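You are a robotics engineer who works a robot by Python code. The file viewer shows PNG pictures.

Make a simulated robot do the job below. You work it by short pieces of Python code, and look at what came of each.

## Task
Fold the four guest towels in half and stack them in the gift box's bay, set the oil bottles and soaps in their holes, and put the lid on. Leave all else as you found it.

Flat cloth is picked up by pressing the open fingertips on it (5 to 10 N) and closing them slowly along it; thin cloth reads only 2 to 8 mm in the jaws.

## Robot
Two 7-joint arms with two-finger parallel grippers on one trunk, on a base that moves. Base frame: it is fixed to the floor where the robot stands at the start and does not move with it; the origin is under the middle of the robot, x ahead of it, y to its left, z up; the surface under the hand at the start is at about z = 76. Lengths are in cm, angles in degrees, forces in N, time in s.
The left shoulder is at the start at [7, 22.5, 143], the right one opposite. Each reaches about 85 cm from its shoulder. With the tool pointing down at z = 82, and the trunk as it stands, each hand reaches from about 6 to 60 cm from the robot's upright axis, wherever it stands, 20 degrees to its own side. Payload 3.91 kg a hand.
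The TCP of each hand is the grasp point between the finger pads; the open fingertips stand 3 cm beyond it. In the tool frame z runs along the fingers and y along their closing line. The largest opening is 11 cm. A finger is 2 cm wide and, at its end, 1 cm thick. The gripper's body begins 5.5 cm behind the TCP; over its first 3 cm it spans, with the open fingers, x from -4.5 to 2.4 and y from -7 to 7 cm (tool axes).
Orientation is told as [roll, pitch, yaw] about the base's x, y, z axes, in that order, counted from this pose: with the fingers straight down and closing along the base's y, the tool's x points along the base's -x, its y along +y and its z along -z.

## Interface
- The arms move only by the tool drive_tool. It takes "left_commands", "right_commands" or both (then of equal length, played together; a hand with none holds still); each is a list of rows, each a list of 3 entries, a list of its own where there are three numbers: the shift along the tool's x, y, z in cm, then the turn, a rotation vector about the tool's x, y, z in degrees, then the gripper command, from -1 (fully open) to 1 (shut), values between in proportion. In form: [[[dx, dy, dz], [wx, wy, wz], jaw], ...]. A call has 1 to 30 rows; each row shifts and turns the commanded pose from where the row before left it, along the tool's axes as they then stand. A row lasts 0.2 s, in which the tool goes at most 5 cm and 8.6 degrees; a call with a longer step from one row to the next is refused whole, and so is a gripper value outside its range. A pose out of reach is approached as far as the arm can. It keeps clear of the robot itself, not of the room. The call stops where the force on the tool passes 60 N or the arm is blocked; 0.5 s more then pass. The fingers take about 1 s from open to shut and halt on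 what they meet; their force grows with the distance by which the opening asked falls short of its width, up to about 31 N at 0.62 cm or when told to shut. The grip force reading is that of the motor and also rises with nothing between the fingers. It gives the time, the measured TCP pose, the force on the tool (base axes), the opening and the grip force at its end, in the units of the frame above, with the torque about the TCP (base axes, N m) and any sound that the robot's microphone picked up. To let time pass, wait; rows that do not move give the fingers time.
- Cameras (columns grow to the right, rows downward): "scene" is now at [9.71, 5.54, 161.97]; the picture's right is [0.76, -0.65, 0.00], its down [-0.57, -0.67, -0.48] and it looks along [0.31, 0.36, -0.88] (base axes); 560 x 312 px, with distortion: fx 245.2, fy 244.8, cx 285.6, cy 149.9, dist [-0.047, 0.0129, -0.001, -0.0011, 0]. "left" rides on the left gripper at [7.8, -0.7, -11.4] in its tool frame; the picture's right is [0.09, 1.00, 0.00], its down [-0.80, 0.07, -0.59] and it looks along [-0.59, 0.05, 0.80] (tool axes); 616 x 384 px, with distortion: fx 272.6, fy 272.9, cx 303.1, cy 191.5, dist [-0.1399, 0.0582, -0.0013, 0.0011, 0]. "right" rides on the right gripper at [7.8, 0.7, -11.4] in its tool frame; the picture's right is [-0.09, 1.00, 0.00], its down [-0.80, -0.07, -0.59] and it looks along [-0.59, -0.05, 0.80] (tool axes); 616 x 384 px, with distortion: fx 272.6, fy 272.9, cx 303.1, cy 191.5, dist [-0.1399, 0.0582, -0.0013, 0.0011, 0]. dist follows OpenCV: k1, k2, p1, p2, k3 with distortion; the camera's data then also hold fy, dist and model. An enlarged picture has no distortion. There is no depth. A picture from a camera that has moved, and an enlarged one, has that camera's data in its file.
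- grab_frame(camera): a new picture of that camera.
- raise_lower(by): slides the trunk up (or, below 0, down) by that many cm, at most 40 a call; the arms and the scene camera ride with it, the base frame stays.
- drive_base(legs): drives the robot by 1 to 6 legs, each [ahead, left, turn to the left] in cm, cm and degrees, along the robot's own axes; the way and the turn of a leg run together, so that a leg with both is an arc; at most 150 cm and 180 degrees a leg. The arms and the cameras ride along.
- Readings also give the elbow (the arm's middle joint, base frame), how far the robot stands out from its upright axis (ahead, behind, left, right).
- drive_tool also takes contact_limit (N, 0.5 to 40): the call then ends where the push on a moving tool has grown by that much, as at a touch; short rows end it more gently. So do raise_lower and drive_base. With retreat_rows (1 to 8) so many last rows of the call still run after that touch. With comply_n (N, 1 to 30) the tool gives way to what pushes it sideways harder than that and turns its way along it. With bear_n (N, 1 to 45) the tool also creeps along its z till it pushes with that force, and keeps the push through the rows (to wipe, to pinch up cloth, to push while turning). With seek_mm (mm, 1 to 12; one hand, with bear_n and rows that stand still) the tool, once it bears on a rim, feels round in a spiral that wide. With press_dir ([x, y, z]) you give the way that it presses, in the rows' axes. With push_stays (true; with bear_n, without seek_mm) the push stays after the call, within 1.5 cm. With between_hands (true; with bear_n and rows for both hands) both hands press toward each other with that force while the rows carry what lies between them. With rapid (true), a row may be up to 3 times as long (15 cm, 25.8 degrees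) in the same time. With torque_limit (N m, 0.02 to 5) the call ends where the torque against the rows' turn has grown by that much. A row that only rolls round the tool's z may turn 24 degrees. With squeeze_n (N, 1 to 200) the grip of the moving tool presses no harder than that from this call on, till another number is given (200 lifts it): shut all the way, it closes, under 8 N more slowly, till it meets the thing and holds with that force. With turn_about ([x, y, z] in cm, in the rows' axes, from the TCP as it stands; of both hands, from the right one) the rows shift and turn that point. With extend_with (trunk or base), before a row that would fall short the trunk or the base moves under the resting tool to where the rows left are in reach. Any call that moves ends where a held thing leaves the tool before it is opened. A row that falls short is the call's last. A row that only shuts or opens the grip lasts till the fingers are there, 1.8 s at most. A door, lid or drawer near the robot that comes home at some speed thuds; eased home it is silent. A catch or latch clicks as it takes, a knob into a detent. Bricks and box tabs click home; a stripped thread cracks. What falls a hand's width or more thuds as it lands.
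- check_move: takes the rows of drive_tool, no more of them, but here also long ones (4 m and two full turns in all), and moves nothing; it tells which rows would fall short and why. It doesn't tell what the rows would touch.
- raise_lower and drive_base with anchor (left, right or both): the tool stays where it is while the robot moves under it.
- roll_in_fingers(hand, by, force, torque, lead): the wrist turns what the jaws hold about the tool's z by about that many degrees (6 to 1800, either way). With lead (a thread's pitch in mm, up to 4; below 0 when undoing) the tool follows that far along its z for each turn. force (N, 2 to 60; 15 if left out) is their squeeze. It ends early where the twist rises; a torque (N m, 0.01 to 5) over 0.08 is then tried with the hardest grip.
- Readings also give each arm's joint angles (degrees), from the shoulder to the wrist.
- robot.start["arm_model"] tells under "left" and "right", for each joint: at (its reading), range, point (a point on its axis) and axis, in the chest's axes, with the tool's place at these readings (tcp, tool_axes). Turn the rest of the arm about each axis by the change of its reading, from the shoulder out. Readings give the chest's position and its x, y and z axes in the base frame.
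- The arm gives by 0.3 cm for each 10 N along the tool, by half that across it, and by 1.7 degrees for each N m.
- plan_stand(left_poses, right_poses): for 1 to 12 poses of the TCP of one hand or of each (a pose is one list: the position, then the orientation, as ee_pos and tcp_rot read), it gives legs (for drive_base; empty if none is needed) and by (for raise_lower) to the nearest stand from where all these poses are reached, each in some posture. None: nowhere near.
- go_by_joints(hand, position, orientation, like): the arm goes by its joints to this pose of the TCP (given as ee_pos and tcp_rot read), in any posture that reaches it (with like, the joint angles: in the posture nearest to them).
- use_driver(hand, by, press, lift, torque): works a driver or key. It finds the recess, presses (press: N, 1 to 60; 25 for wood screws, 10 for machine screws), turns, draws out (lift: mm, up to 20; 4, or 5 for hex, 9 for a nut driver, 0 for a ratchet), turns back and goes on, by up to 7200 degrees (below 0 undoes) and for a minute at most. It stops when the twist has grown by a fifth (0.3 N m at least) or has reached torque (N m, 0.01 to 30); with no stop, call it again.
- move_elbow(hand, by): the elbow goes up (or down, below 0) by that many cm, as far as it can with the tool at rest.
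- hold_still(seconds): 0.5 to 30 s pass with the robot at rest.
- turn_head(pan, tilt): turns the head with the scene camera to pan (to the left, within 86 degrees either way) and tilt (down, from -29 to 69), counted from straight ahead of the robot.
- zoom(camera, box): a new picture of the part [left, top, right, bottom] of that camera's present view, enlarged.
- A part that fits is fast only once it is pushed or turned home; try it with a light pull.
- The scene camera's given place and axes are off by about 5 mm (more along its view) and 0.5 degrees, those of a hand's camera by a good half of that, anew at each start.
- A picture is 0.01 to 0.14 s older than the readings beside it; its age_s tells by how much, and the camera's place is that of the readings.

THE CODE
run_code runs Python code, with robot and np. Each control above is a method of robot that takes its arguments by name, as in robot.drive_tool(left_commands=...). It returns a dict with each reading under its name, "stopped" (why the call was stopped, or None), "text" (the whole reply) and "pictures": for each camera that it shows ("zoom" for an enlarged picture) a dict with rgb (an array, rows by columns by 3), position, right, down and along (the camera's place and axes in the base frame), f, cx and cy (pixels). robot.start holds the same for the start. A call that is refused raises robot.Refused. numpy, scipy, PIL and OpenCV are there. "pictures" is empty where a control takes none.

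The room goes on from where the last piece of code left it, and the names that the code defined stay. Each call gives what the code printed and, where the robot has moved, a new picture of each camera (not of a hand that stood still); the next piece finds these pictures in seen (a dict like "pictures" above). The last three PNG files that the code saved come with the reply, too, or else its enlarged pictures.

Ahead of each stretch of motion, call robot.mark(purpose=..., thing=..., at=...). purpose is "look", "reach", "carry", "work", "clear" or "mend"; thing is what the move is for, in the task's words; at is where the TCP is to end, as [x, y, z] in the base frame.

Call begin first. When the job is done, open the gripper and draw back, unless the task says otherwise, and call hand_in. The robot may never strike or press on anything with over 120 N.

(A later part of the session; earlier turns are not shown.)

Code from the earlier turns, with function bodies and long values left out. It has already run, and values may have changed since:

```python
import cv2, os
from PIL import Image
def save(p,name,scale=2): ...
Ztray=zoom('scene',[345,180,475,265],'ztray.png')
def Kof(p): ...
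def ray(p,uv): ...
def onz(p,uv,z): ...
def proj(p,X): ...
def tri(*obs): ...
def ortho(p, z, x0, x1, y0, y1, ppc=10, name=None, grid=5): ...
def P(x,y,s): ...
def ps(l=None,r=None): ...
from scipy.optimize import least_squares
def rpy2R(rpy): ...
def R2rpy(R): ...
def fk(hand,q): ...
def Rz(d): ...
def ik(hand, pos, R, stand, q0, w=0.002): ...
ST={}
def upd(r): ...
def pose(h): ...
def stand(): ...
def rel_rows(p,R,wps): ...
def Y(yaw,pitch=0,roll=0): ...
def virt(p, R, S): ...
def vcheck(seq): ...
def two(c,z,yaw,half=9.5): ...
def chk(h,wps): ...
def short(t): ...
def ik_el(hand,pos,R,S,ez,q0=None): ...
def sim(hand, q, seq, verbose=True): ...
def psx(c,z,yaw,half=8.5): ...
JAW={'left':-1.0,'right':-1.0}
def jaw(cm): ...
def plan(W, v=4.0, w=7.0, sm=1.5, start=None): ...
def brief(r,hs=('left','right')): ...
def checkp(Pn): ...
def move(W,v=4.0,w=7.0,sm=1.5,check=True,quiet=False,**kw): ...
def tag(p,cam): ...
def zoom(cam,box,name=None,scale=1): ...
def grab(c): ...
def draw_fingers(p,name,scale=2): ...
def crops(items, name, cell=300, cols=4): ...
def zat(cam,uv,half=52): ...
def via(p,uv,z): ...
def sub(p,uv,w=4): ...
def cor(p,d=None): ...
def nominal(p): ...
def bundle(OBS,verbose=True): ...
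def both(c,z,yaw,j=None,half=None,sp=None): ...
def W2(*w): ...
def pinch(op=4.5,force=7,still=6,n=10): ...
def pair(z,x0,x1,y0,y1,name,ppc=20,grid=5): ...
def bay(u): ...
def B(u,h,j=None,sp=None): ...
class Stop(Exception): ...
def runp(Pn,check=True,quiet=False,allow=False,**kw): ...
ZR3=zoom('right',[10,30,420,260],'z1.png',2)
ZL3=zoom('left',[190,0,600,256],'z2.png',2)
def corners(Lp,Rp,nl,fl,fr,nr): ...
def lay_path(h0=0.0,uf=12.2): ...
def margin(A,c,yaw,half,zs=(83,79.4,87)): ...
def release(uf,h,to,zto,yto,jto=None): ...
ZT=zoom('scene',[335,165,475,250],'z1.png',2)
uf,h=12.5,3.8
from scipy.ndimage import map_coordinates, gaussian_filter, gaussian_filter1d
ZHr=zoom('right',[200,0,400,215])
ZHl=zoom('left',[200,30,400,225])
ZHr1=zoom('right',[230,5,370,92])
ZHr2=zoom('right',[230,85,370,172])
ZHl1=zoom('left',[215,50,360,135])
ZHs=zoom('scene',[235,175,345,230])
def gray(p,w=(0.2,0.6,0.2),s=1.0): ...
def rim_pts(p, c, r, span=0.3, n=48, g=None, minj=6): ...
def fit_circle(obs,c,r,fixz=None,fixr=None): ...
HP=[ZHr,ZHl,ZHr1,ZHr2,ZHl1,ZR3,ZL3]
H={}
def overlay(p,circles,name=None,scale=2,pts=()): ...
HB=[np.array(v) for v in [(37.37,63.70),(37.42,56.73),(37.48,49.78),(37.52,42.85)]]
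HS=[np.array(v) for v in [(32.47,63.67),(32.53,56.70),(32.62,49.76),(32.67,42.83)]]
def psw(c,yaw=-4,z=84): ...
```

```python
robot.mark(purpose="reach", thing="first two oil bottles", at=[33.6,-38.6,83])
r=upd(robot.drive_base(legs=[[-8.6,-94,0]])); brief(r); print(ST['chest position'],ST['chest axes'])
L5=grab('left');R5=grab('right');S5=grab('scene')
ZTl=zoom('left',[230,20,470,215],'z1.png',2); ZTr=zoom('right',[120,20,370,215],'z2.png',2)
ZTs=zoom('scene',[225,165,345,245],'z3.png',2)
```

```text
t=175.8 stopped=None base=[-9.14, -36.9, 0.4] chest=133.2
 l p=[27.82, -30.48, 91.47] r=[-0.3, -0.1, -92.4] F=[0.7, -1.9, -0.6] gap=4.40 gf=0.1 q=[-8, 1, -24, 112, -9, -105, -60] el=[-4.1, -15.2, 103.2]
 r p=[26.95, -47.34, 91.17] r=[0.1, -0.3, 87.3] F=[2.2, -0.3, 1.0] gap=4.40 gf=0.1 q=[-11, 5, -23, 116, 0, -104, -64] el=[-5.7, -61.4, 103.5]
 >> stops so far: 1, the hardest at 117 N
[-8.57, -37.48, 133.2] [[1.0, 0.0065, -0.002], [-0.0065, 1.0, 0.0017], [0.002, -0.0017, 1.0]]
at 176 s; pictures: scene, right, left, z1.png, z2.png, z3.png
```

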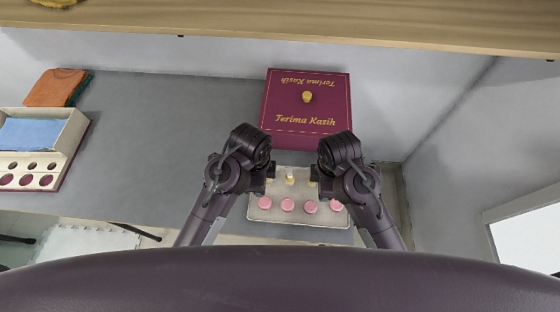

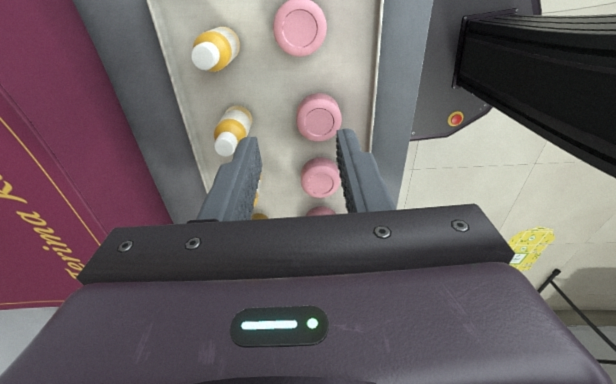

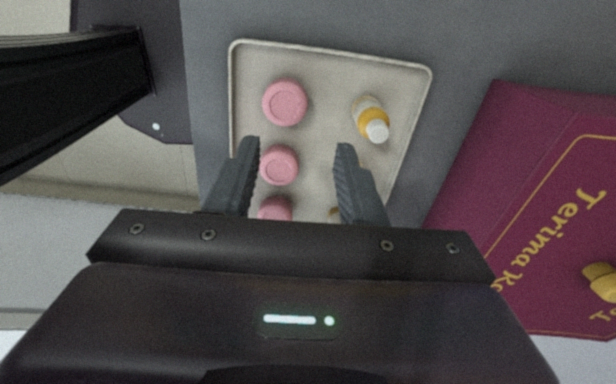

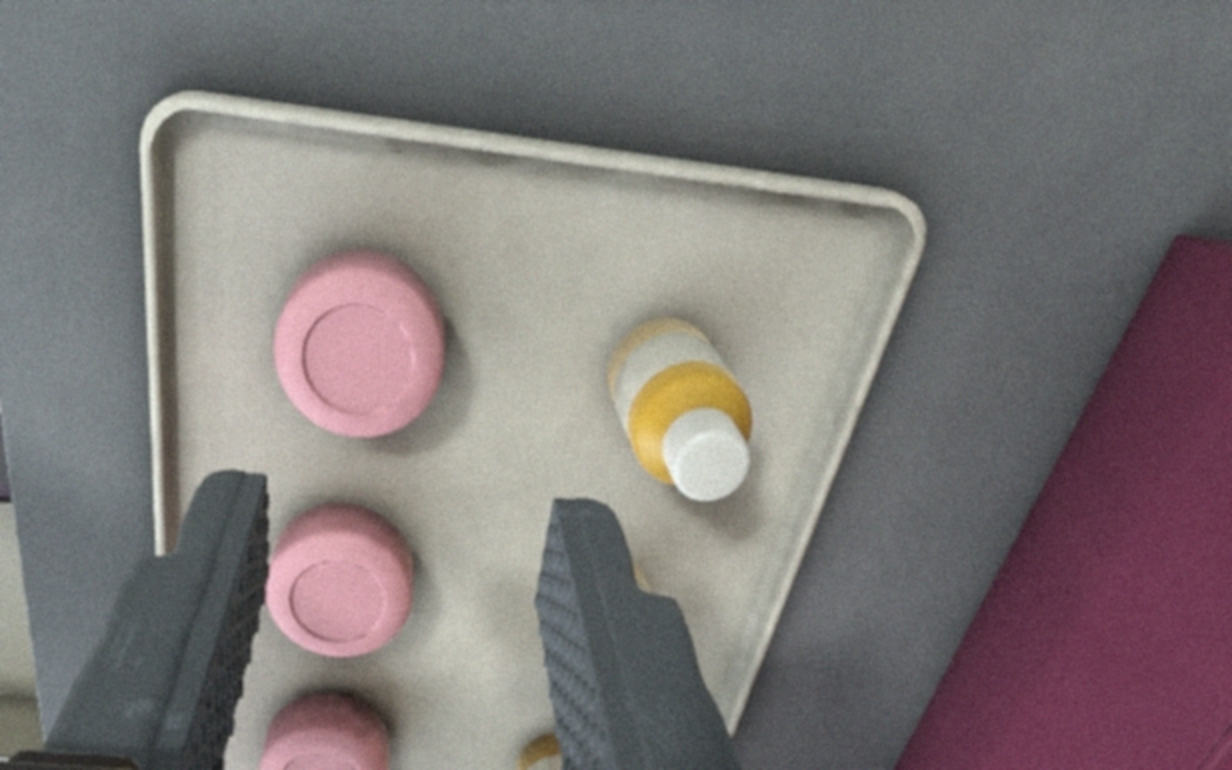

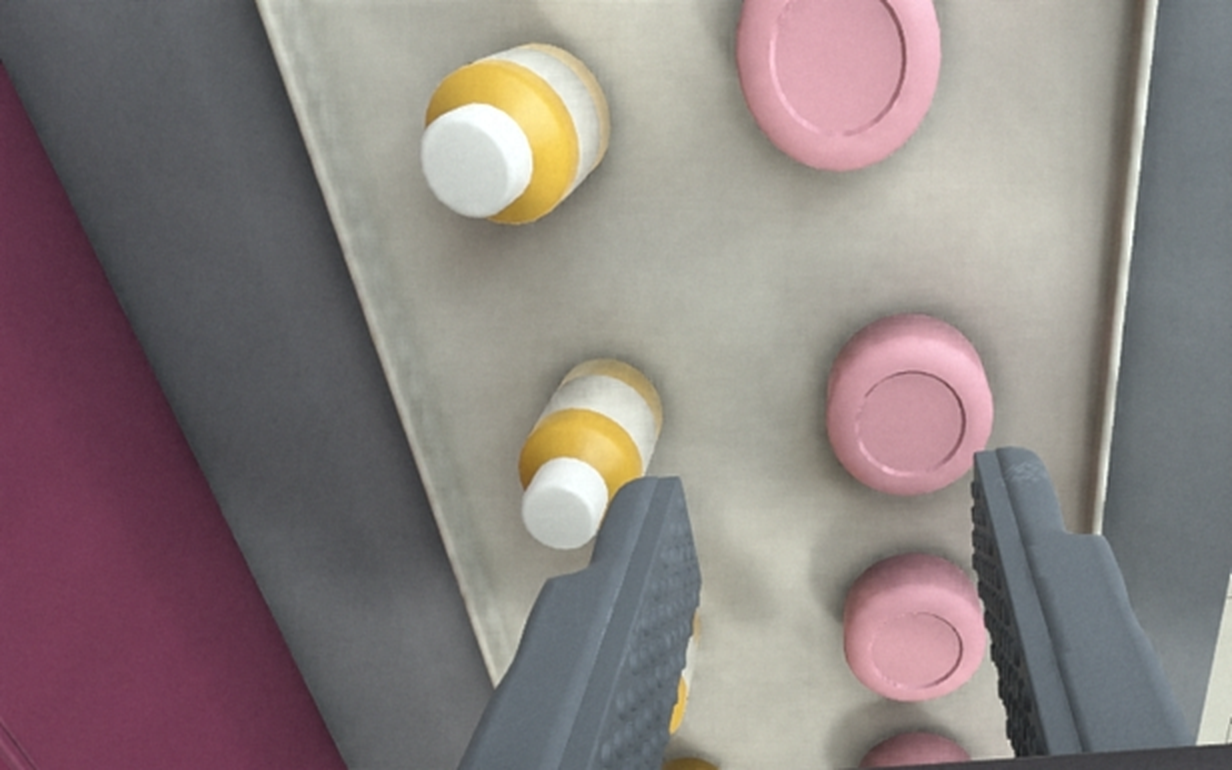

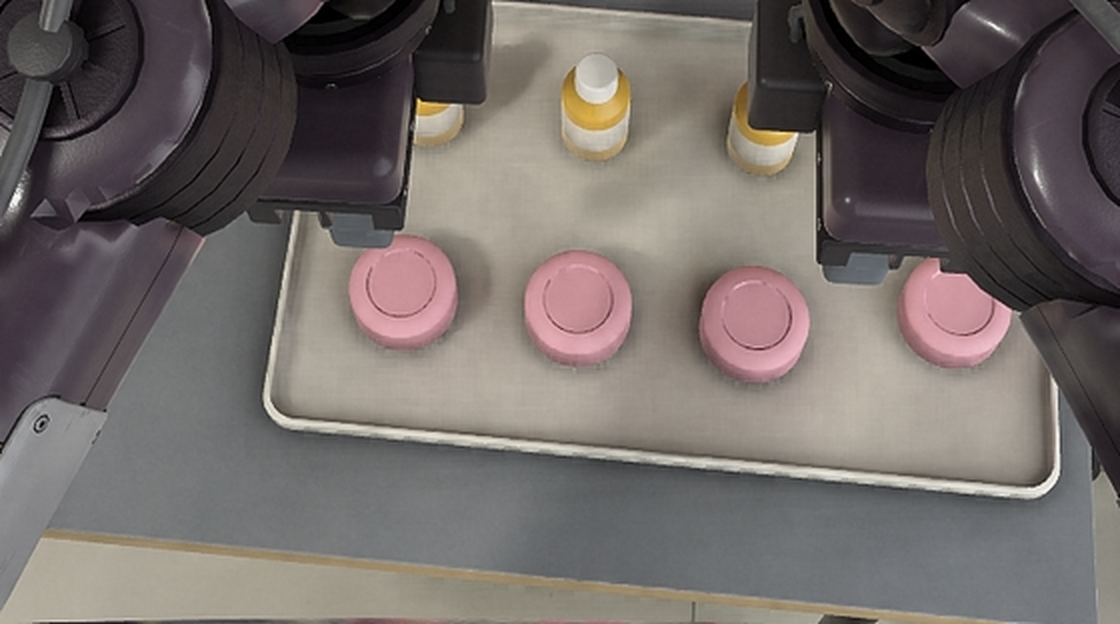

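```python
print('cap0',tri((cor(ZTl),P(712,464,2)),(cor(Ztray),(175,111))))
print('cap1',tri((cor(ZTs),P(597,70,2)),(cor(Ztray),(250.5,118))))
print('cap2',tri((cor(ZTr),P(560,517,2)),(cor(ZT),P(577,350,2)),(cor(Ztray),(328,125))))
print('cap3',tri((cor(ZTr),P(469,165,2)),(cor(ZT),P(759,367,2)),(cor(Ztray),(405,132))))
print('soap0',tri((cor(ZTl),P(359,359,2)),(cor(ZTs),P(401,282,2))))
print('soap1',tri((cor(ZTl),P(337,601,2)),(cor(ZTr),P(916,650,2))),tri((cor(ZTl),P(337,601,2)),(cor(ZTr),P(916,650,2)),(cor(ZTs),P(578,298,2))))
print('soap2',tri((cor(ZTr),P(911,422,2)),(cor(ZTs),P(756,313,2))))
def fitpts(p,pts,z,r=None):
    ob=[(p,P(*uv,2)) for uv in pts]; c=np.mean([onz(cor(p),uv,z) for _,uv in ob],0)
    return fit_circle(ob,c,1.3 if r is None else r,fixz=z,fixr=r)[0]
for z in (76.2,76.4):
    print('base3',fitpts(ZTr,[(532,43),(560,48),(585,65),(603,90),(610,120),(606,148)],z))
    print('base2',fitpts(ZTr,[(570,372),(590,360),(612,358),(638,368),(656,388),(662,415)],z))
    print('base0',fitpts(ZTl,[(609,375),(615,348),(635,326),(665,317),(690,324)],z))
for z in (82,82.4,82.8):
    print(z,onz(cor(ZTl),P(712,464,2),z),onz(cor(ZTr),P(560,517,2),z),onz(cor(ZTr),P(469,165,2),z),fitpts(ZTr,[(421,160),(440,203),(480,217),(435,122)],z))
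```

```text
cap0 (array([ 32.77, -29.37,  87.7 ]), [0.08, 0.08])
cap1 (array([ 33.76, -38.49,  82.47]), [0.14, 0.14])
cap2 (array([ 33.18, -45.39,  82.7 ]), [0.18, 0.05, 0.19])
cap3 (array([ 32.6 , -52.34,  82.74]), [0.19, 0.13, 0.22])
soap0 (array([ 26.44, -30.94,  78.51]), [0.05, 0.05])
soap1 (array([ 25.97, -37.89,  78.73]), [0.04, 0.04]) (array([ 25.92, -37.9 ,  78.68]), [0.01, 0.1, 0.1])
soap2 (array([ 25.4 , -44.86,  78.66]), [0.08, 0.08])
base3 [ 32.97 -52.3   76.2    1.39]
base2 [ 33.48 -45.31  76.2    1.37]
base0 [ 34.46 -31.56  76.2    1.33]
base3 [ 32.92 -52.31  76.4    1.38]
base2 [ 33.42 -45.38  76.4    1.36]
base0 [ 34.41 -31.49  76.4    1.32]
82 [ 34.65 -31.77  82.  ] [ 33.65 -45.04  82.  ] [ 33.07 -52.25  82.  ] [ 33.13 -52.21  82.     0.84]
82.4 [ 34.52 -31.59  82.4 ] [ 33.49 -45.23  82.4 ] [ 32.92 -52.3   82.4 ] [ 32.98 -52.26  82.4    0.82]
82.8 [ 34.39 -31.42  82.8 ] [ 33.33 -45.42  82.8 ] [ 32.78 -52.35  82.8 ] [ 32.84 -52.31  82.8    0.81]
at 176 s; pictures: none, as the robot has not moved
```

```python
BT=[np.array(v) for v in [(34.43,-31.5),(33.93,-38.45),(33.42,-45.35),(32.88,-52.31)]]
def LR(a,b,z,j=None,sp=None,yl=-90,yr=90):
    e=() if sp is None else (sp,); zl,zr=(z,z) if np.isscalar(z) else z
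    return (np.r_[a[:2],zl],Y(yl),j)+e,(np.r_[b[:2],zr],Y(yr),j)+e
def grip(hs,j,n=1,**kw):
    r=upd(robot.drive_tool(**{h+'_commands':[[[0,0,0],[0,0,0],j]]*n for h in hs},**kw))
    for h in hs: JAW[h]=j
    brief(r,hs); return r
Pn=plan(W2(LR(BT[0],BT[2],88.0,jaw(4.6),sp=2.5),LR(BT[0],BT[2],83.5,sp=1.6),LR(BT[0],BT[2],81.5,sp=0.9)),sm=1.5)
print(short(checkp(Pn)))
robot.mark(purpose="reach", thing="first and third oil bottles", at=[*BT[2],81.5])
r=runp(Pn)
def views(hs=('left','right'),box=(215,75,385,215),name='z1.png',circ=(),scale=1):
    out={h:zoom(h,box) for h in hs}
    Image.fromarray(np.hstack([overlay(out[h],circ,scale=scale) for h in hs])).save(name); return out
def bcirc(b,dz=0): return [(b[0],b[1],76.3+dz,1.33),(b[0],b[1],82.6+dz,0.82)]
V=views(circ=sum([bcirc(b) for b in BT],[]))
```

```text
every row is in reach
t=179.0 stopped=None base=[-9.14, -36.86, 0.4] chest=133.2
 l p=[34.43, -31.46, 81.49] r=[-0.2, 0.0, -90.0] F=[1.0, -1.5, -0.5] gap=4.40 gf=0.1 q=[4, -1, -24, 85, -8, -89, -58] el=[1.7, -16.2, 103.4]
 r p=[33.42, -45.2, 81.5] r=[0.1, -0.1, 89.9] F=[2.0, -1.0, 0.5] gap=4.40 gf=0.1 q=[0, 0, -22, 90, -2, -89, -66] el=[-0.1, -59.0, 103.2]
 >> left joints allow a turn about the tool's z of: [250.0, -130.0]
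 >> right joints allow a turn about the tool's z of: [150.0, -250.0]
 >> stops so far: 1, the hardest at 117 N
at 179 s; pictures: scene, right, left, z1.png
```

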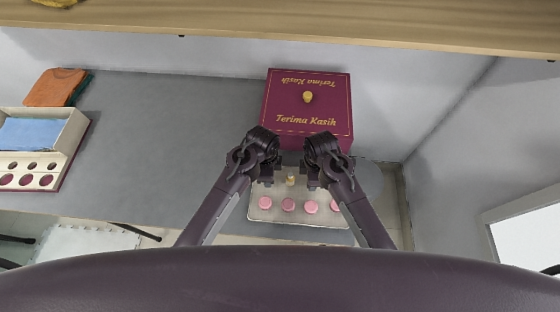

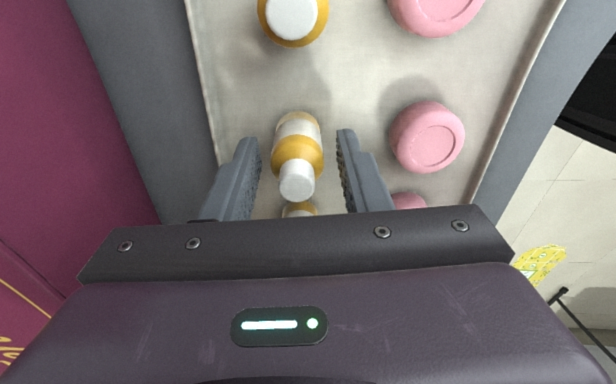

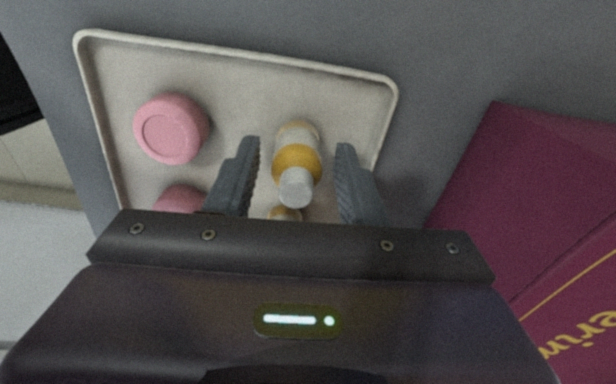

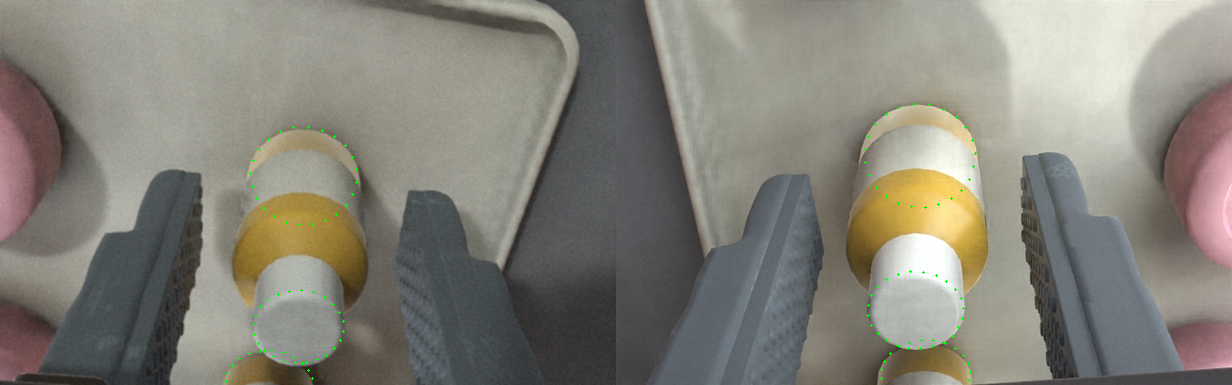

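```python
robot.mark(purpose="reach", thing="first and third oil bottles (grip)", at=[*BT[2],81.5])
r=grip(('left','right'),1.0,n=2,squeeze_n=10)
assert 2.2<ST['left_finger_gap']<2.9 and 2.2<ST['right_finger_gap']<2.9
GP={h:pose(h) for h in ('left','right')}
V=views(circ=sum([bcirc(b) for b in BT],[]))
robot.mark(purpose="carry", thing="first and third oil bottles to their holes", at=[28,-45.3,90])
r=move(W2(LR(BT[0],BT[2],84,sp=1.3),LR(BT[0]+[-1,0],BT[2]+[-0.5,0],89.5,sp=2.2),LR((28.7,-31.4),(28.85,-45.3),90.3,sp=2.5)),sm=1.5)
```

```text
t=181.0 stopped=None base=[-9.14, -36.86, 0.4] chest=133.2
 l p=[34.4, -31.38, 81.52] r=[-0.2, 0.0, -90.0] F=[0.2, -2.2, 0.3] gap=2.66 gf=9.0 q=[4, -1, -24, 85, -8, -89, -58] el=[1.7, -16.2, 103.4]
 r p=[33.41, -45.23, 81.52] r=[0.1, -0.1, 89.9] F=[1.1, -1.4, -0.5] gap=2.66 gf=7.8 q=[0, 0, -22, 90, -2, -89, -66] el=[-0.1, -59.0, 103.2]
 >> left joints allow a turn about the tool's z of: [250.0, -130.0]
 >> right joints allow a turn about the tool's z of: [150.0, -250.0]
 >> stops so far: 1, the hardest at 117 N
t=183.1 stopped=None base=[-9.15, -36.86, 0.4] chest=133.2
 l p=[28.65, -31.44, 90.23] r=[0.2, 0.0, -90.0] F=[2.4, 0.3, -0.7] gap=2.66 gf=9.4 q=[-6, 1, -26, 108, -9, -103, -55] el=[-3.2, -15.2, 103.2]
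 r p=[28.93, -45.3, 90.28] r=[0.1, -0.1, 89.9] F=[1.7, -0.5, 2.4] gap=2.66 gf=8.1 q=[-7, 2, -24, 111, -3, -103, -63] el=[-3.6, -60.2, 103.2]
 >> left joints allow a turn about the tool's z of: [90.0, -20.0]
 >> right joints allow a turn about the tool's z of: [30.0, -110.0]
 >> stops so far: 1, the hardest at 117 N
at 183 s; pictures: scene, right, left, z1.png
```

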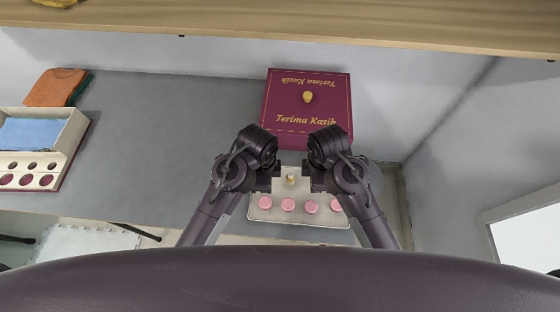

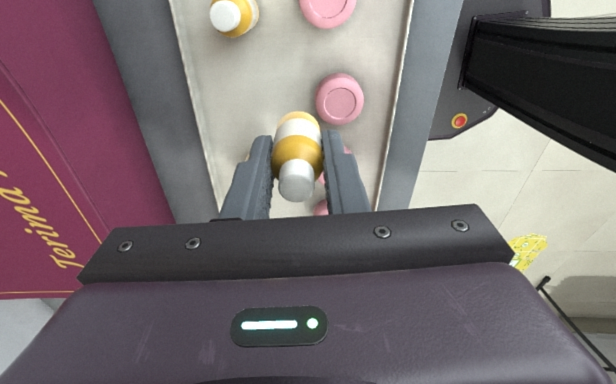

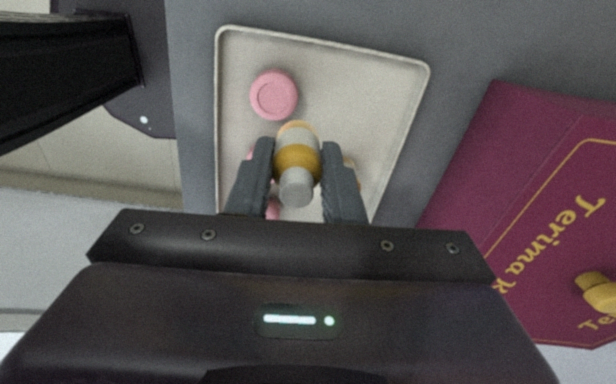

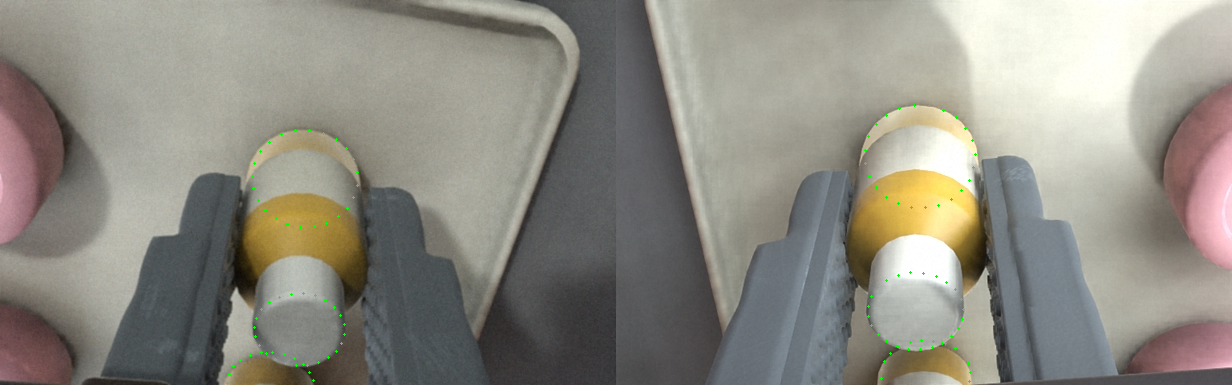

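```python
def heading(): a=ST['chest axes'][0]; return np.degrees(np.arctan2(a[1],a[0]))
def goto(*pts):
    x,y=ST['robot x, y, heading'][:2]; hd=heading(); legs=[]
    for p in pts:
        d=Rz(-hd)@np.array([p[0]-x,p[1]-y,0]); legs.append([float(d[0]),float(d[1]),0.0]); x,y=p[:2]
    r=upd(robot.drive_base(legs=legs)); brief(r); print(ST['chest position'],ST['chest axes'])
    if r['stopped']: raise Stop('base')
    return r
OFF={'left':np.array([0,-0.12]),'right':np.array([0,-0.12])}
robot.mark(purpose="carry", thing="first and third oil bottles to their holes", at=[37.5,49.9,90])
r=goto((-0.6,58.2))
ALLH=[(*HB[k],77.8,1.52) for k in range(4)]+[(*HS[k],77.3,2.24) for k in range(4)]
V=views(box=(180,0,420,215),circ=ALLH)
def remeasure(pics,x0):
    x=np.array(x0,float); out=[]
    for p in pics:
        y=x.copy()
        for span in (0.35,0.18):
            ob=[(p,uv) for uv in rim_pts(p,y[:3],y[3],span)]
            if len(ob)<14: break
            y,e=fit_circle(ob,y[:3],y[3],x[2],x[3])
        else:
            if e<0.04: out.append((p['cam'][0],(y-x)[:2].round(2).tolist(),len(ob)))
    return out
for x in ALLH: print(np.round(x,2),remeasure(V.values(),x))
```

```text
t=188.9 stopped=None base=[0.05, 58.59, -0.1] chest=133.6
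 l p=[37.5, 64.15, 90.39] r=[0.4, 0.6, -90.4] F=[-0.3, -2.7, -1.1] gap=2.66 gf=8.6 q=[-10, 0, -19, 111, -10, -101, -62] el=[3.8, 80.5, 103.3]
 r p=[37.58, 49.93, 90.31] r=[-0.3, 0.4, 89.8] F=[0.9, -0.1, 0.2] gap=2.66 gf=7.8 q=[-3, 4, -32, 107, -2, -104, -56] el=[7.2, 35.0, 103.2]
 >> stops so far: 1, the hardest at 117 N
[0.41, 53.65, 133.61] [[1.0, -0.0002, -0.0025], [0.0003, 0.9993, 0.0373], [0.0024, -0.0373, 0.9993]]
[37.37 63.7  77.8   1.52] [('l', [-0.01, 0.03], 48), ('r', [0.11, -0.01], 20)]
[37.42 56.73 77.8   1.52] []
[37.48 49.78 77.8   1.52] [('r', [0.04, 0.04], 48)]
[37.52 42.85 77.8   1.52] [('r', [0.03, 0.04], 30)]
[32.47 63.67 77.3   2.24] [('l', [0.0, 0.03], 48)]
[32.53 56.7  77.3   2.24] [('l', [-0.01, 0.01], 22), ('r', [0.13, 0.03], 27)]
[32.62 49.76 77.3   2.24] [('r', [0.04, 0.04], 48)]
[32.67 42.83 77.3   2.24] [('r', [0.01, 0.03], 25)]
at 189 s; pictures: scene, right, left, z1.png
```

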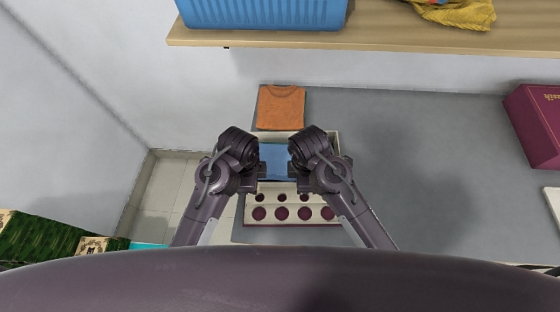

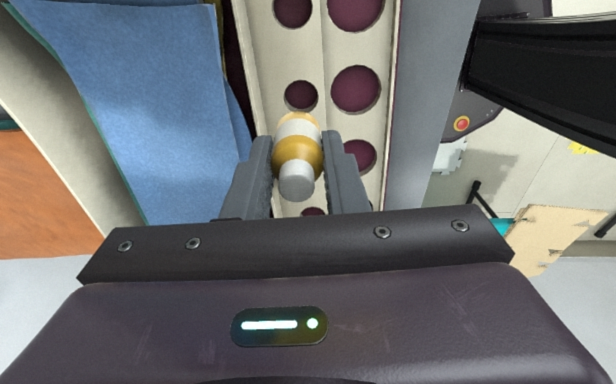

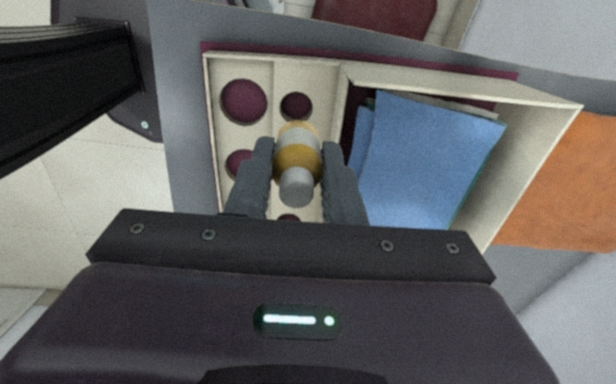

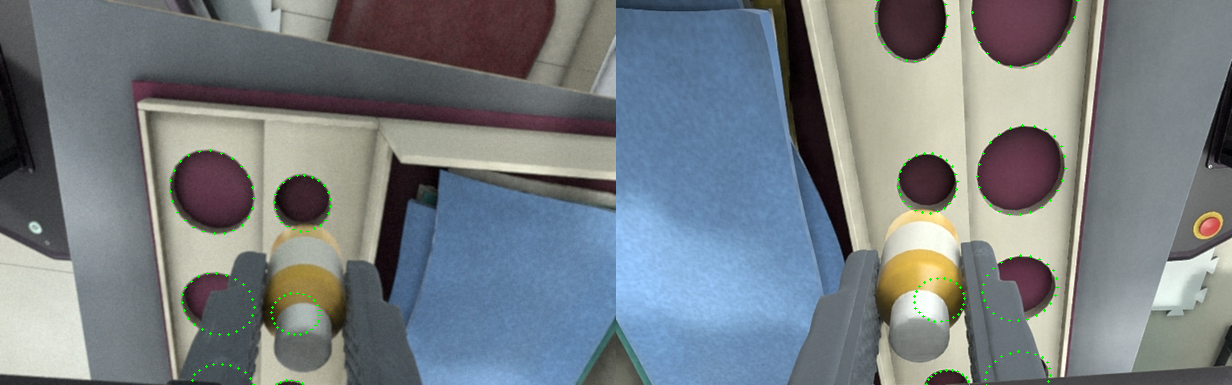

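```python
def tool_off(h,obj_xyz):
    p,R=GP[h]; return R.T@(np.array(obj_xyz)-p)
TO={'left':tool_off('left',[34.40,-31.5,76.3]),'right':tool_off('right',[33.41,-45.35,76.3])}
for h in TO: TO[h][1]=0.0
def objpos(h): p,R=pose(h); return p+R@TO[h]
def tcp_for(h,xy,zb,R): return np.r_[xy[:2],zb]-R@TO[h]
RH={'left':Y(-90),'right':Y(90)}
def put(T,zbs,sps,**kw):
    return move({h:[(tcp_for(h,T[h],z,RH[h]),RH[h],None,s) for z,s in zip(zbs,sps)] for h in T},**kw)
T={'left':HB[0]+[0,0.02],'right':HB[2]+[0.03,0.03]}
print(TO)
r=put(T,[80.0,78.35],[1.6,0.7],sm=1.5)
for h in T: print(h,objpos(h),objpos(h)[:2]-T[h])
V=views(box=(235,75,365,175),circ=ALLH+[(*objpos(h),1.33) for h in T])
```

```text
{'left': array([-0.12,  0.  ,  5.22]), 'right': array([0.13, 0.  , 5.22])}
t=191.7 stopped=None base=[0.05, 58.59, -0.1] chest=133.6
 l p=[37.24, 64.29, 83.41] r=[0.2, 0.8, -89.7] F=[0.6, -2.4, -0.2] gap=2.66 gf=9.3 q=[-10, 2, -20, 101, -11, -90, -58] el=[3.8, 81.7, 103.3]
 r p=[37.41, 49.89, 83.44] r=[-0.3, 0.6, 90.0] F=[1.2, -2.1, 1.3] gap=2.66 gf=7.9 q=[-4, 5, -32, 98, -1, -93, -56] el=[6.7, 34.4, 103.2]
 >> left joints allow a turn about the tool's z of: [180.0, -300.0]
 >> right joints allow a turn about the tool's z of: [300.0, -170.0]
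 >> stops so far: 1, the hardest at 117 N
left [37.26 64.24 78.19] [-0.11  0.52]
right [37.44 49.71 78.22] [-0.07 -0.1 ]
at 192 s; pictures: scene, right, left, z1.png
```

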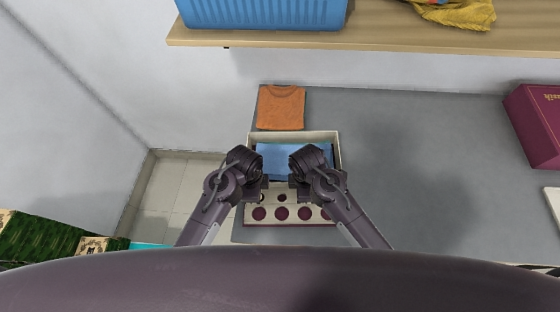

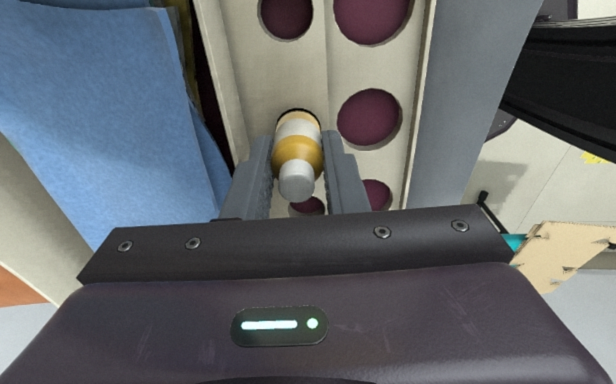

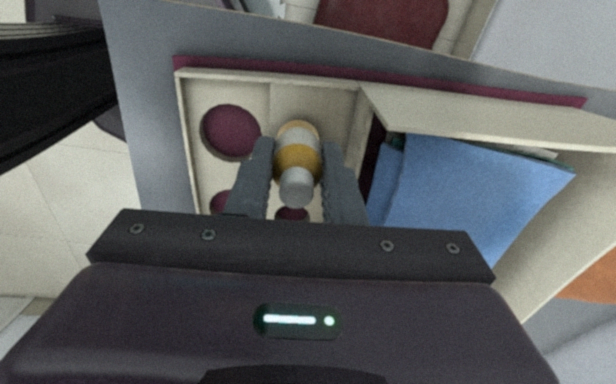

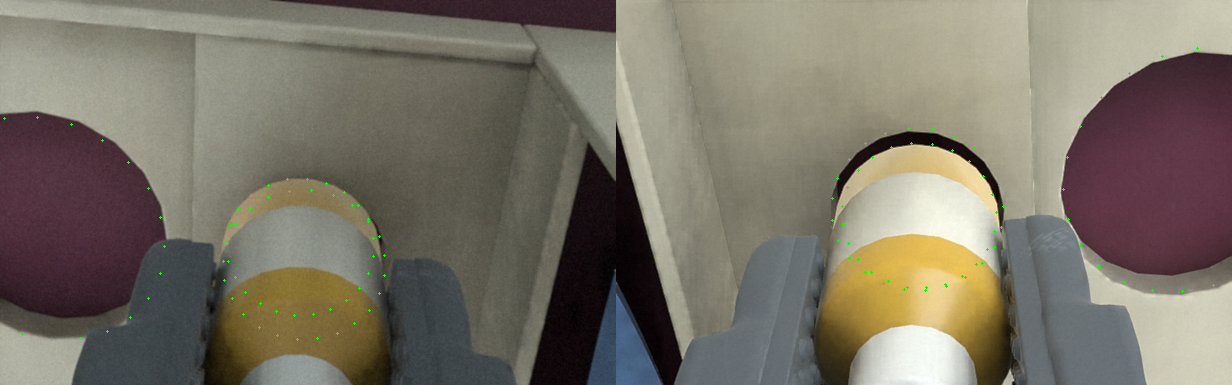

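```python
def nudge(T,zb=None,n=2,**kw):
    Pn={}
    for h in T:
        p,R=pose(h); o=objpos(h); d=np.r_[T[h]-o[:2],0 if zb is None else zb-o[2]]
        Pn[h]=[(p+d*(k+1)/n,R,JAW[h]) for k in range(n)]
    r=runp(Pn,check=False,**kw)
    for h in T: print(h,objpos(h),objpos(h)[:2]-T[h])
    return r
T={'left':np.array([37.37,63.78]),'right':np.array([37.50,49.84])}
r=nudge(T,78.15,quiet=True)
V=views(box=(235,75,365,175),circ=ALLH+[(*objpos(h),1.33) for h in T])
```

```text
left [37.41 63.81 78.11] [0.04 0.03]
right [37.55 49.89 78.19] [0.05 0.05]
at 192 s; pictures: scene, left, z1.png
```

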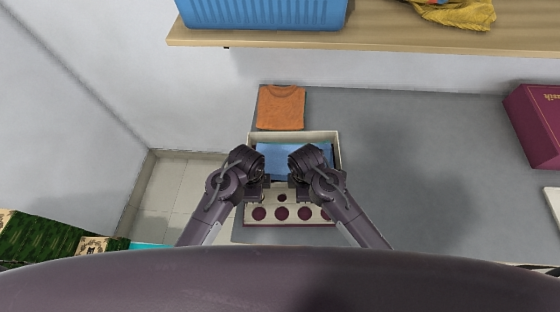

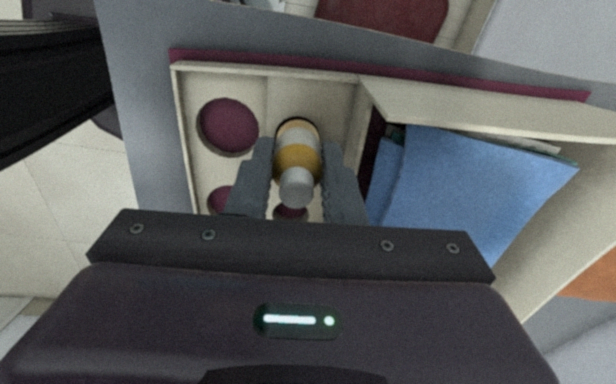

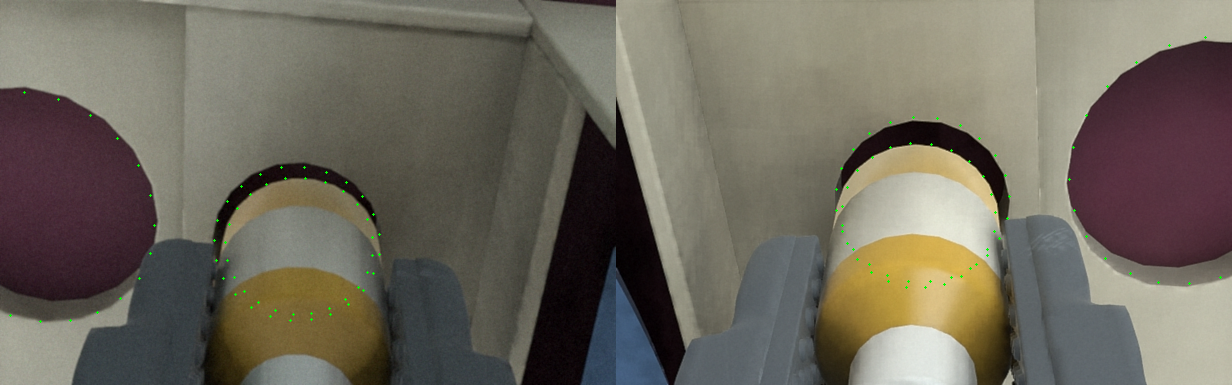

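```python
r=nudge(T,76.4,n=5,contact_limit=6,allow=True)
V=views(box=(235,75,365,175),circ=ALLH+[(*objpos(h),1.33) for h in T])
```

```text
t=193.9 stopped=None base=[0.05, 58.6, -0.1] chest=133.6
 l p=[37.29, 63.85, 81.64] r=[0.2, 0.8, -89.7] F=[0.4, -1.8, -0.7] gap=2.66 gf=8.5 q=[-9, 3, -22, 97, -11, -87, -57] el=[4.3, 81.9, 103.31]
 r p=[37.48, 50.01, 81.59] r=[-0.4, 0.5, 90.1] F=[2.7, -1.7, 3.0] gap=2.66 gf=8.0 q=[-4, 5, -33, 95, -1, -90, -56] el=[6.9, 34.4, 103.2]
 >> left joints allow a turn about the tool's z of: [190.0, -190.0]
 >> right joints allow a turn about the tool's z of: [300.0, -180.0]
 >> stops so far: 1, the hardest at 117 N
left [37.31 63.8  76.42] [-0.06  0.02]
right [37.52 49.84 76.37] [ 0.02 -0.  ]
at 194 s; pictures: scene, right, left, z1.png
```

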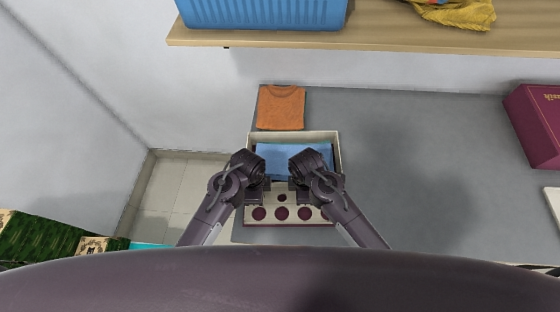

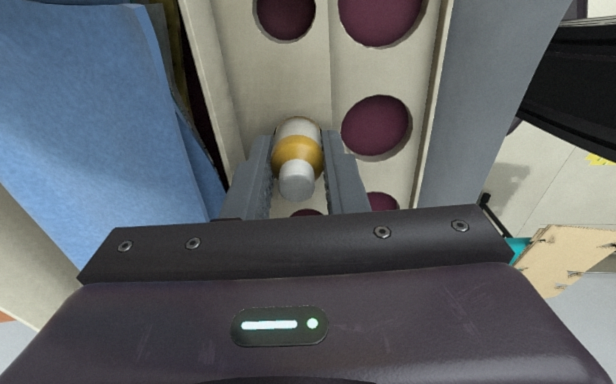

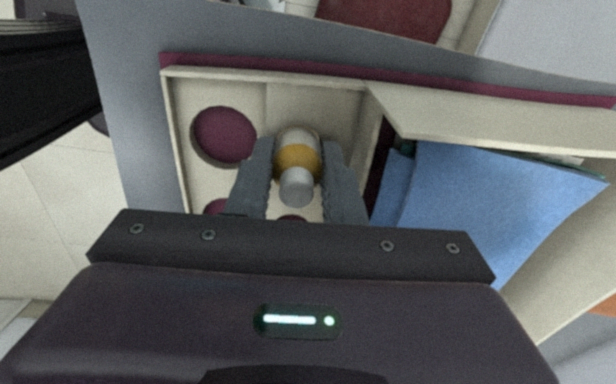

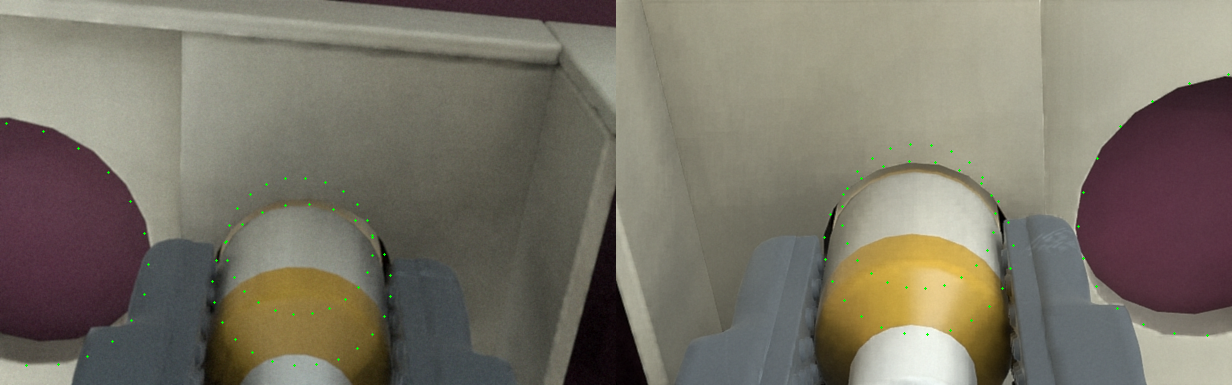

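```python
def here(dz=0,j=None,sp=None,hs=('left','right')):
    e=() if sp is None else (sp,)
    return tuple((pose(h)[0]+[0,0,dz],pose(h)[1],j)+e for h in hs)
robot.mark(purpose="clear", thing="first and third oil bottles", at=[41.9,49.2,89.5])
r=grip(('left','right'),jaw(3.6),n=2)
r=move(W2(here(6,sp=1.6),LR((42.9,63.3),(41.9,49.3),89.5,jaw(4.6),sp=2.5)),sm=1.5,quiet=True)
V=views(box=(150,20,450,215),circ=ALLH)
robot.mark(purpose="reach", thing="second and fourth oil bottles", at=[*BT[3],81.5])
r=goto((-9,-43.2))
V=views(box=(215,30,385,170),name='z2.png',circ=bcirc(BT[1])+bcirc(BT[3]))
```

```text
t=194.8 stopped=None base=[0.05, 58.6, -0.1] chest=133.6
 l p=[37.28, 63.82, 81.67] r=[0.3, 0.8, -89.7] F=[-0.3, -0.8, -0.9] gap=3.59 gf=0.1 q=[-9, 3, -22, 97, -11, -87, -57] el=[4.3, 82.0, 103.3]
 r p=[37.48, 50.0, 81.58] r=[0.0, 0.6, 89.9] F=[2.3, -2.0, 3.6] gap=3.59 gf=0.0 q=[-3, 5, -32, 94, -1, -90, -56] el=[7.0, 34.5, 103.19]
 >> left joints allow a turn about the tool's z of: [190.0, -190.0]
 >> right joints allow a turn about the tool's z of: [300.0, -180.0]
 >> stops so far: 1, the hardest at 117 N
t=203.1 stopped=None base=[-9.03, -43.57, -0.2] chest=133.2
 l p=[33.76, -38.9, 89.37] r=[-0.3, -0.5, -90.3] F=[1.2, -1.5, 0.3] gap=4.48 gf=0.0 q=[3, -4, -22, 97, -10, -101, -57] el=[1.2, -23.9, 103.5]
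 r p=[32.66, -52.48, 89.45] r=[-0.2, -0.2, 89.9] F=[1.8, -2.7, 1.2] gap=4.48 gf=0.1 q=[-1, -1, -20, 103, -5, -101, -65] el=[-1.1, -65.0, 103.2]
 >> stops so far: 1, the hardest at 117 N
[-8.87, -43.45, 133.2] [[1.0, -0.0035, -0.0029], [0.0035, 1.0, -0.0003], [0.0029, 0.0003, 1.0]]
at 203 s; pictures: scene, right, left, z1.png, z2.png
```

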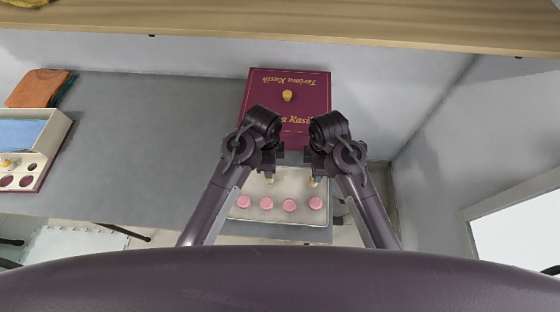

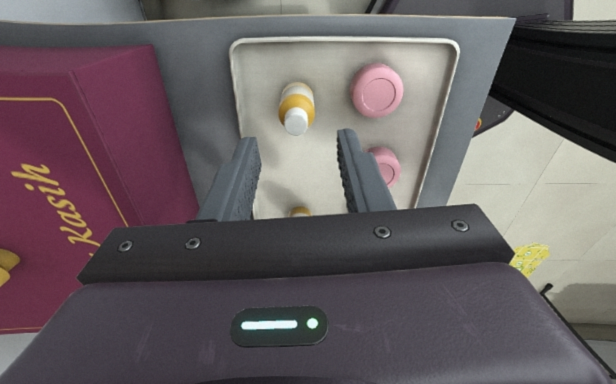

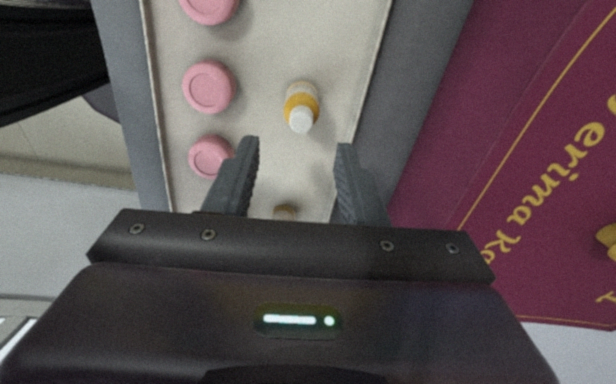

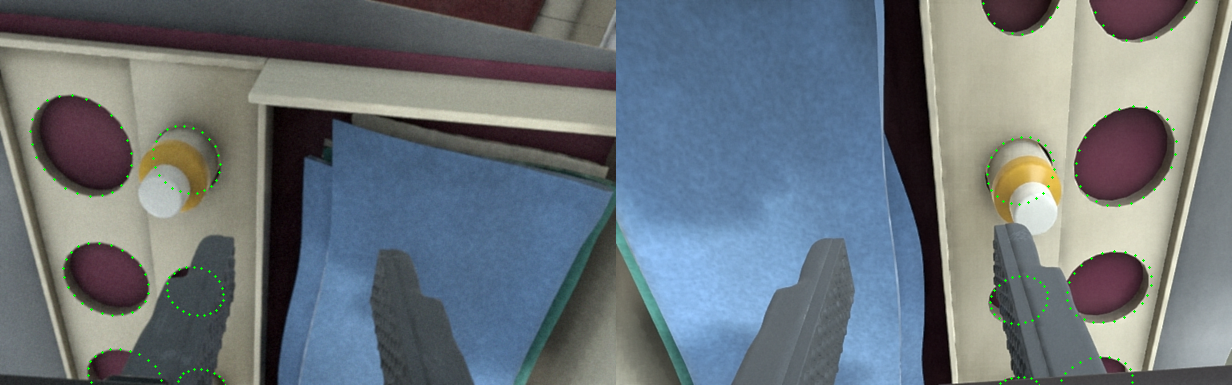

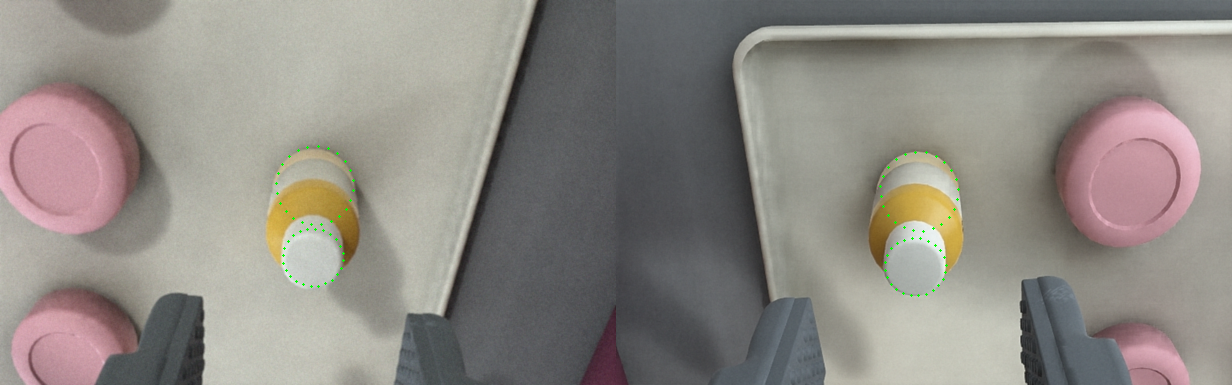

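```python
print('soap3',onz(cor(V['right']),(519,181),78.7),'soap1',onz(cor(V['left']),(55,166),78.7),'soap2',onz(cor(ZTr),P(911,422,2),78.7),'soap0',onz(cor(ZTl),P(359,359,2),78.7))
BT[1]=np.array([33.91,-38.5])
r=move(W2(LR(BT[1],BT[3],87,jaw(4.6),sp=1.6),LR(BT[1],BT[3],83.5,sp=1.6),LR(BT[1],BT[3],81.5,sp=0.9)),sm=1.5)
for h,b in (('left',BT[1]),('right',BT[3])): assert np.abs(pose(h)[0][:2]-b).max()<0.5
robot.mark(purpose="reach", thing="second and fourth oil bottles (grip)", at=[*BT[3],81.5])
r=grip(('left','right'),1.0,n=2,squeeze_n=10)
assert 2.2<ST['left_finger_gap']<2.9 and 2.2<ST['right_finger_gap']<2.9
GP={h:pose(h) for h in ('left','right')}
TO={'left':tool_off('left',[*BT[1],76.3]),'right':tool_off('right',[*BT[3],76.3])}; print(TO)
for h in TO: TO[h][1]=0.0
robot.mark(purpose="carry", thing="second and fourth oil bottles to their holes", at=[29,-52.3,90])
r=move(W2(LR(BT[1],BT[3],84,sp=1.3),LR(BT[1]+[-1,0],BT[3]+[-0.5,0],89.5,sp=2.2),LR((28.9,-38.4),(29.0,-52.3),90.3,sp=2.5)),sm=1.5)
V=views(box=(235,75,365,215),circ=[(*objpos(h),1.33) for h in TO]+[(*(objpos(h)+[0,0,6.3]),0.82) for h in TO])
```

```text
soap3 [ 26.18 -52.83  78.7 ] soap1 [ 25.92 -37.8   78.7 ] soap2 [ 25.47 -44.83  78.7 ] soap0 [ 26.48 -30.91  78.7 ]
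t=205.9 stopped=None base=[-9.03, -43.57, -0.2] chest=133.2
 l p=[33.72, -38.47, 81.59] r=[0.1, 0.1, -89.8] F=[0.5, -2.5, -0.5] gap=4.48 gf=0.1 q=[3, -1, -24, 86, -10, -89, -55] el=[1.4, -22.4, 103.4]
 r p=[32.69, -52.76, 81.65] r=[-0.3, -0.2, 89.9] F=[2.4, -1.8, 0.0] gap=4.48 gf=0.0 q=[-2, 1, -20, 91, -6, -89, -64] el=[-1.3, -65.6, 103.2]
 >> left joints allow a turn about the tool's z of: [260.0, -140.0]
 >> right joints allow a turn about the tool's z of: [160.0, -180.0]
 >> stops so far: 1, the hardest at 117 N
t=208.0 stopped=None base=[-9.03, -43.58, -0.2] chest=133.2
 l p=[33.72, -38.44, 81.64] r=[-0.2, 0.1, -89.8] F=[-0.4, -1.6, 0.6] gap=2.66 gf=9.2 q=[3, -1, -24, 85, -10, -89, -55] el=[1.4, -22.5, 103.4]
 r p=[32.7, -52.74, 81.59] r=[0.1, -0.3, 89.9] F=[2.3, -1.9, 0.7] gap=2.66 gf=9.3 q=[-1, 0, -20, 91, -6, -89, -65] el=[-1.2, -65.5, 103.2]
 >> left joints allow a turn about the tool's z of: [260.0, -140.0]
 >> right joints allow a turn about the tool's z of: [160.0, -180.0]
 >> stops so far: 1, the hardest at 117 N
{'left': array([-0.07,  0.21,  5.34]), 'right': array([-0.4 , -0.19,  5.29])}
t=210.1 stopped=None base=[-9.03, -43.57, -0.2] chest=133.2
 l p=[28.97, -38.43, 90.24] r=[0.1, 0.1, -90.3] F=[0.4, -2.1, -1.1] gap=2.66 gf=8.8 q=[-4, 0, -25, 107, -12, -103, -54] el=[-2.8, -22.1, 103.2]
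 r p=[29.01, -52.33, 90.27] r=[0.2, 0.3, 89.9] F=[0.1, -1.3, 0.3] gap=2.66 gf=9.5 q=[-7, 1, -22, 110, -6, -103, -62] el=[-3.9, -66.0, 103.2]
 >> left joints allow a turn about the tool's z of: [80.0, -20.0]
 >> right joints allow a turn about the tool's z of: [30.0, -100.0]
 >> stops so far: 1, the hardest at 117 N
at 210 s; pictures: scene, right, left, z1.png
```

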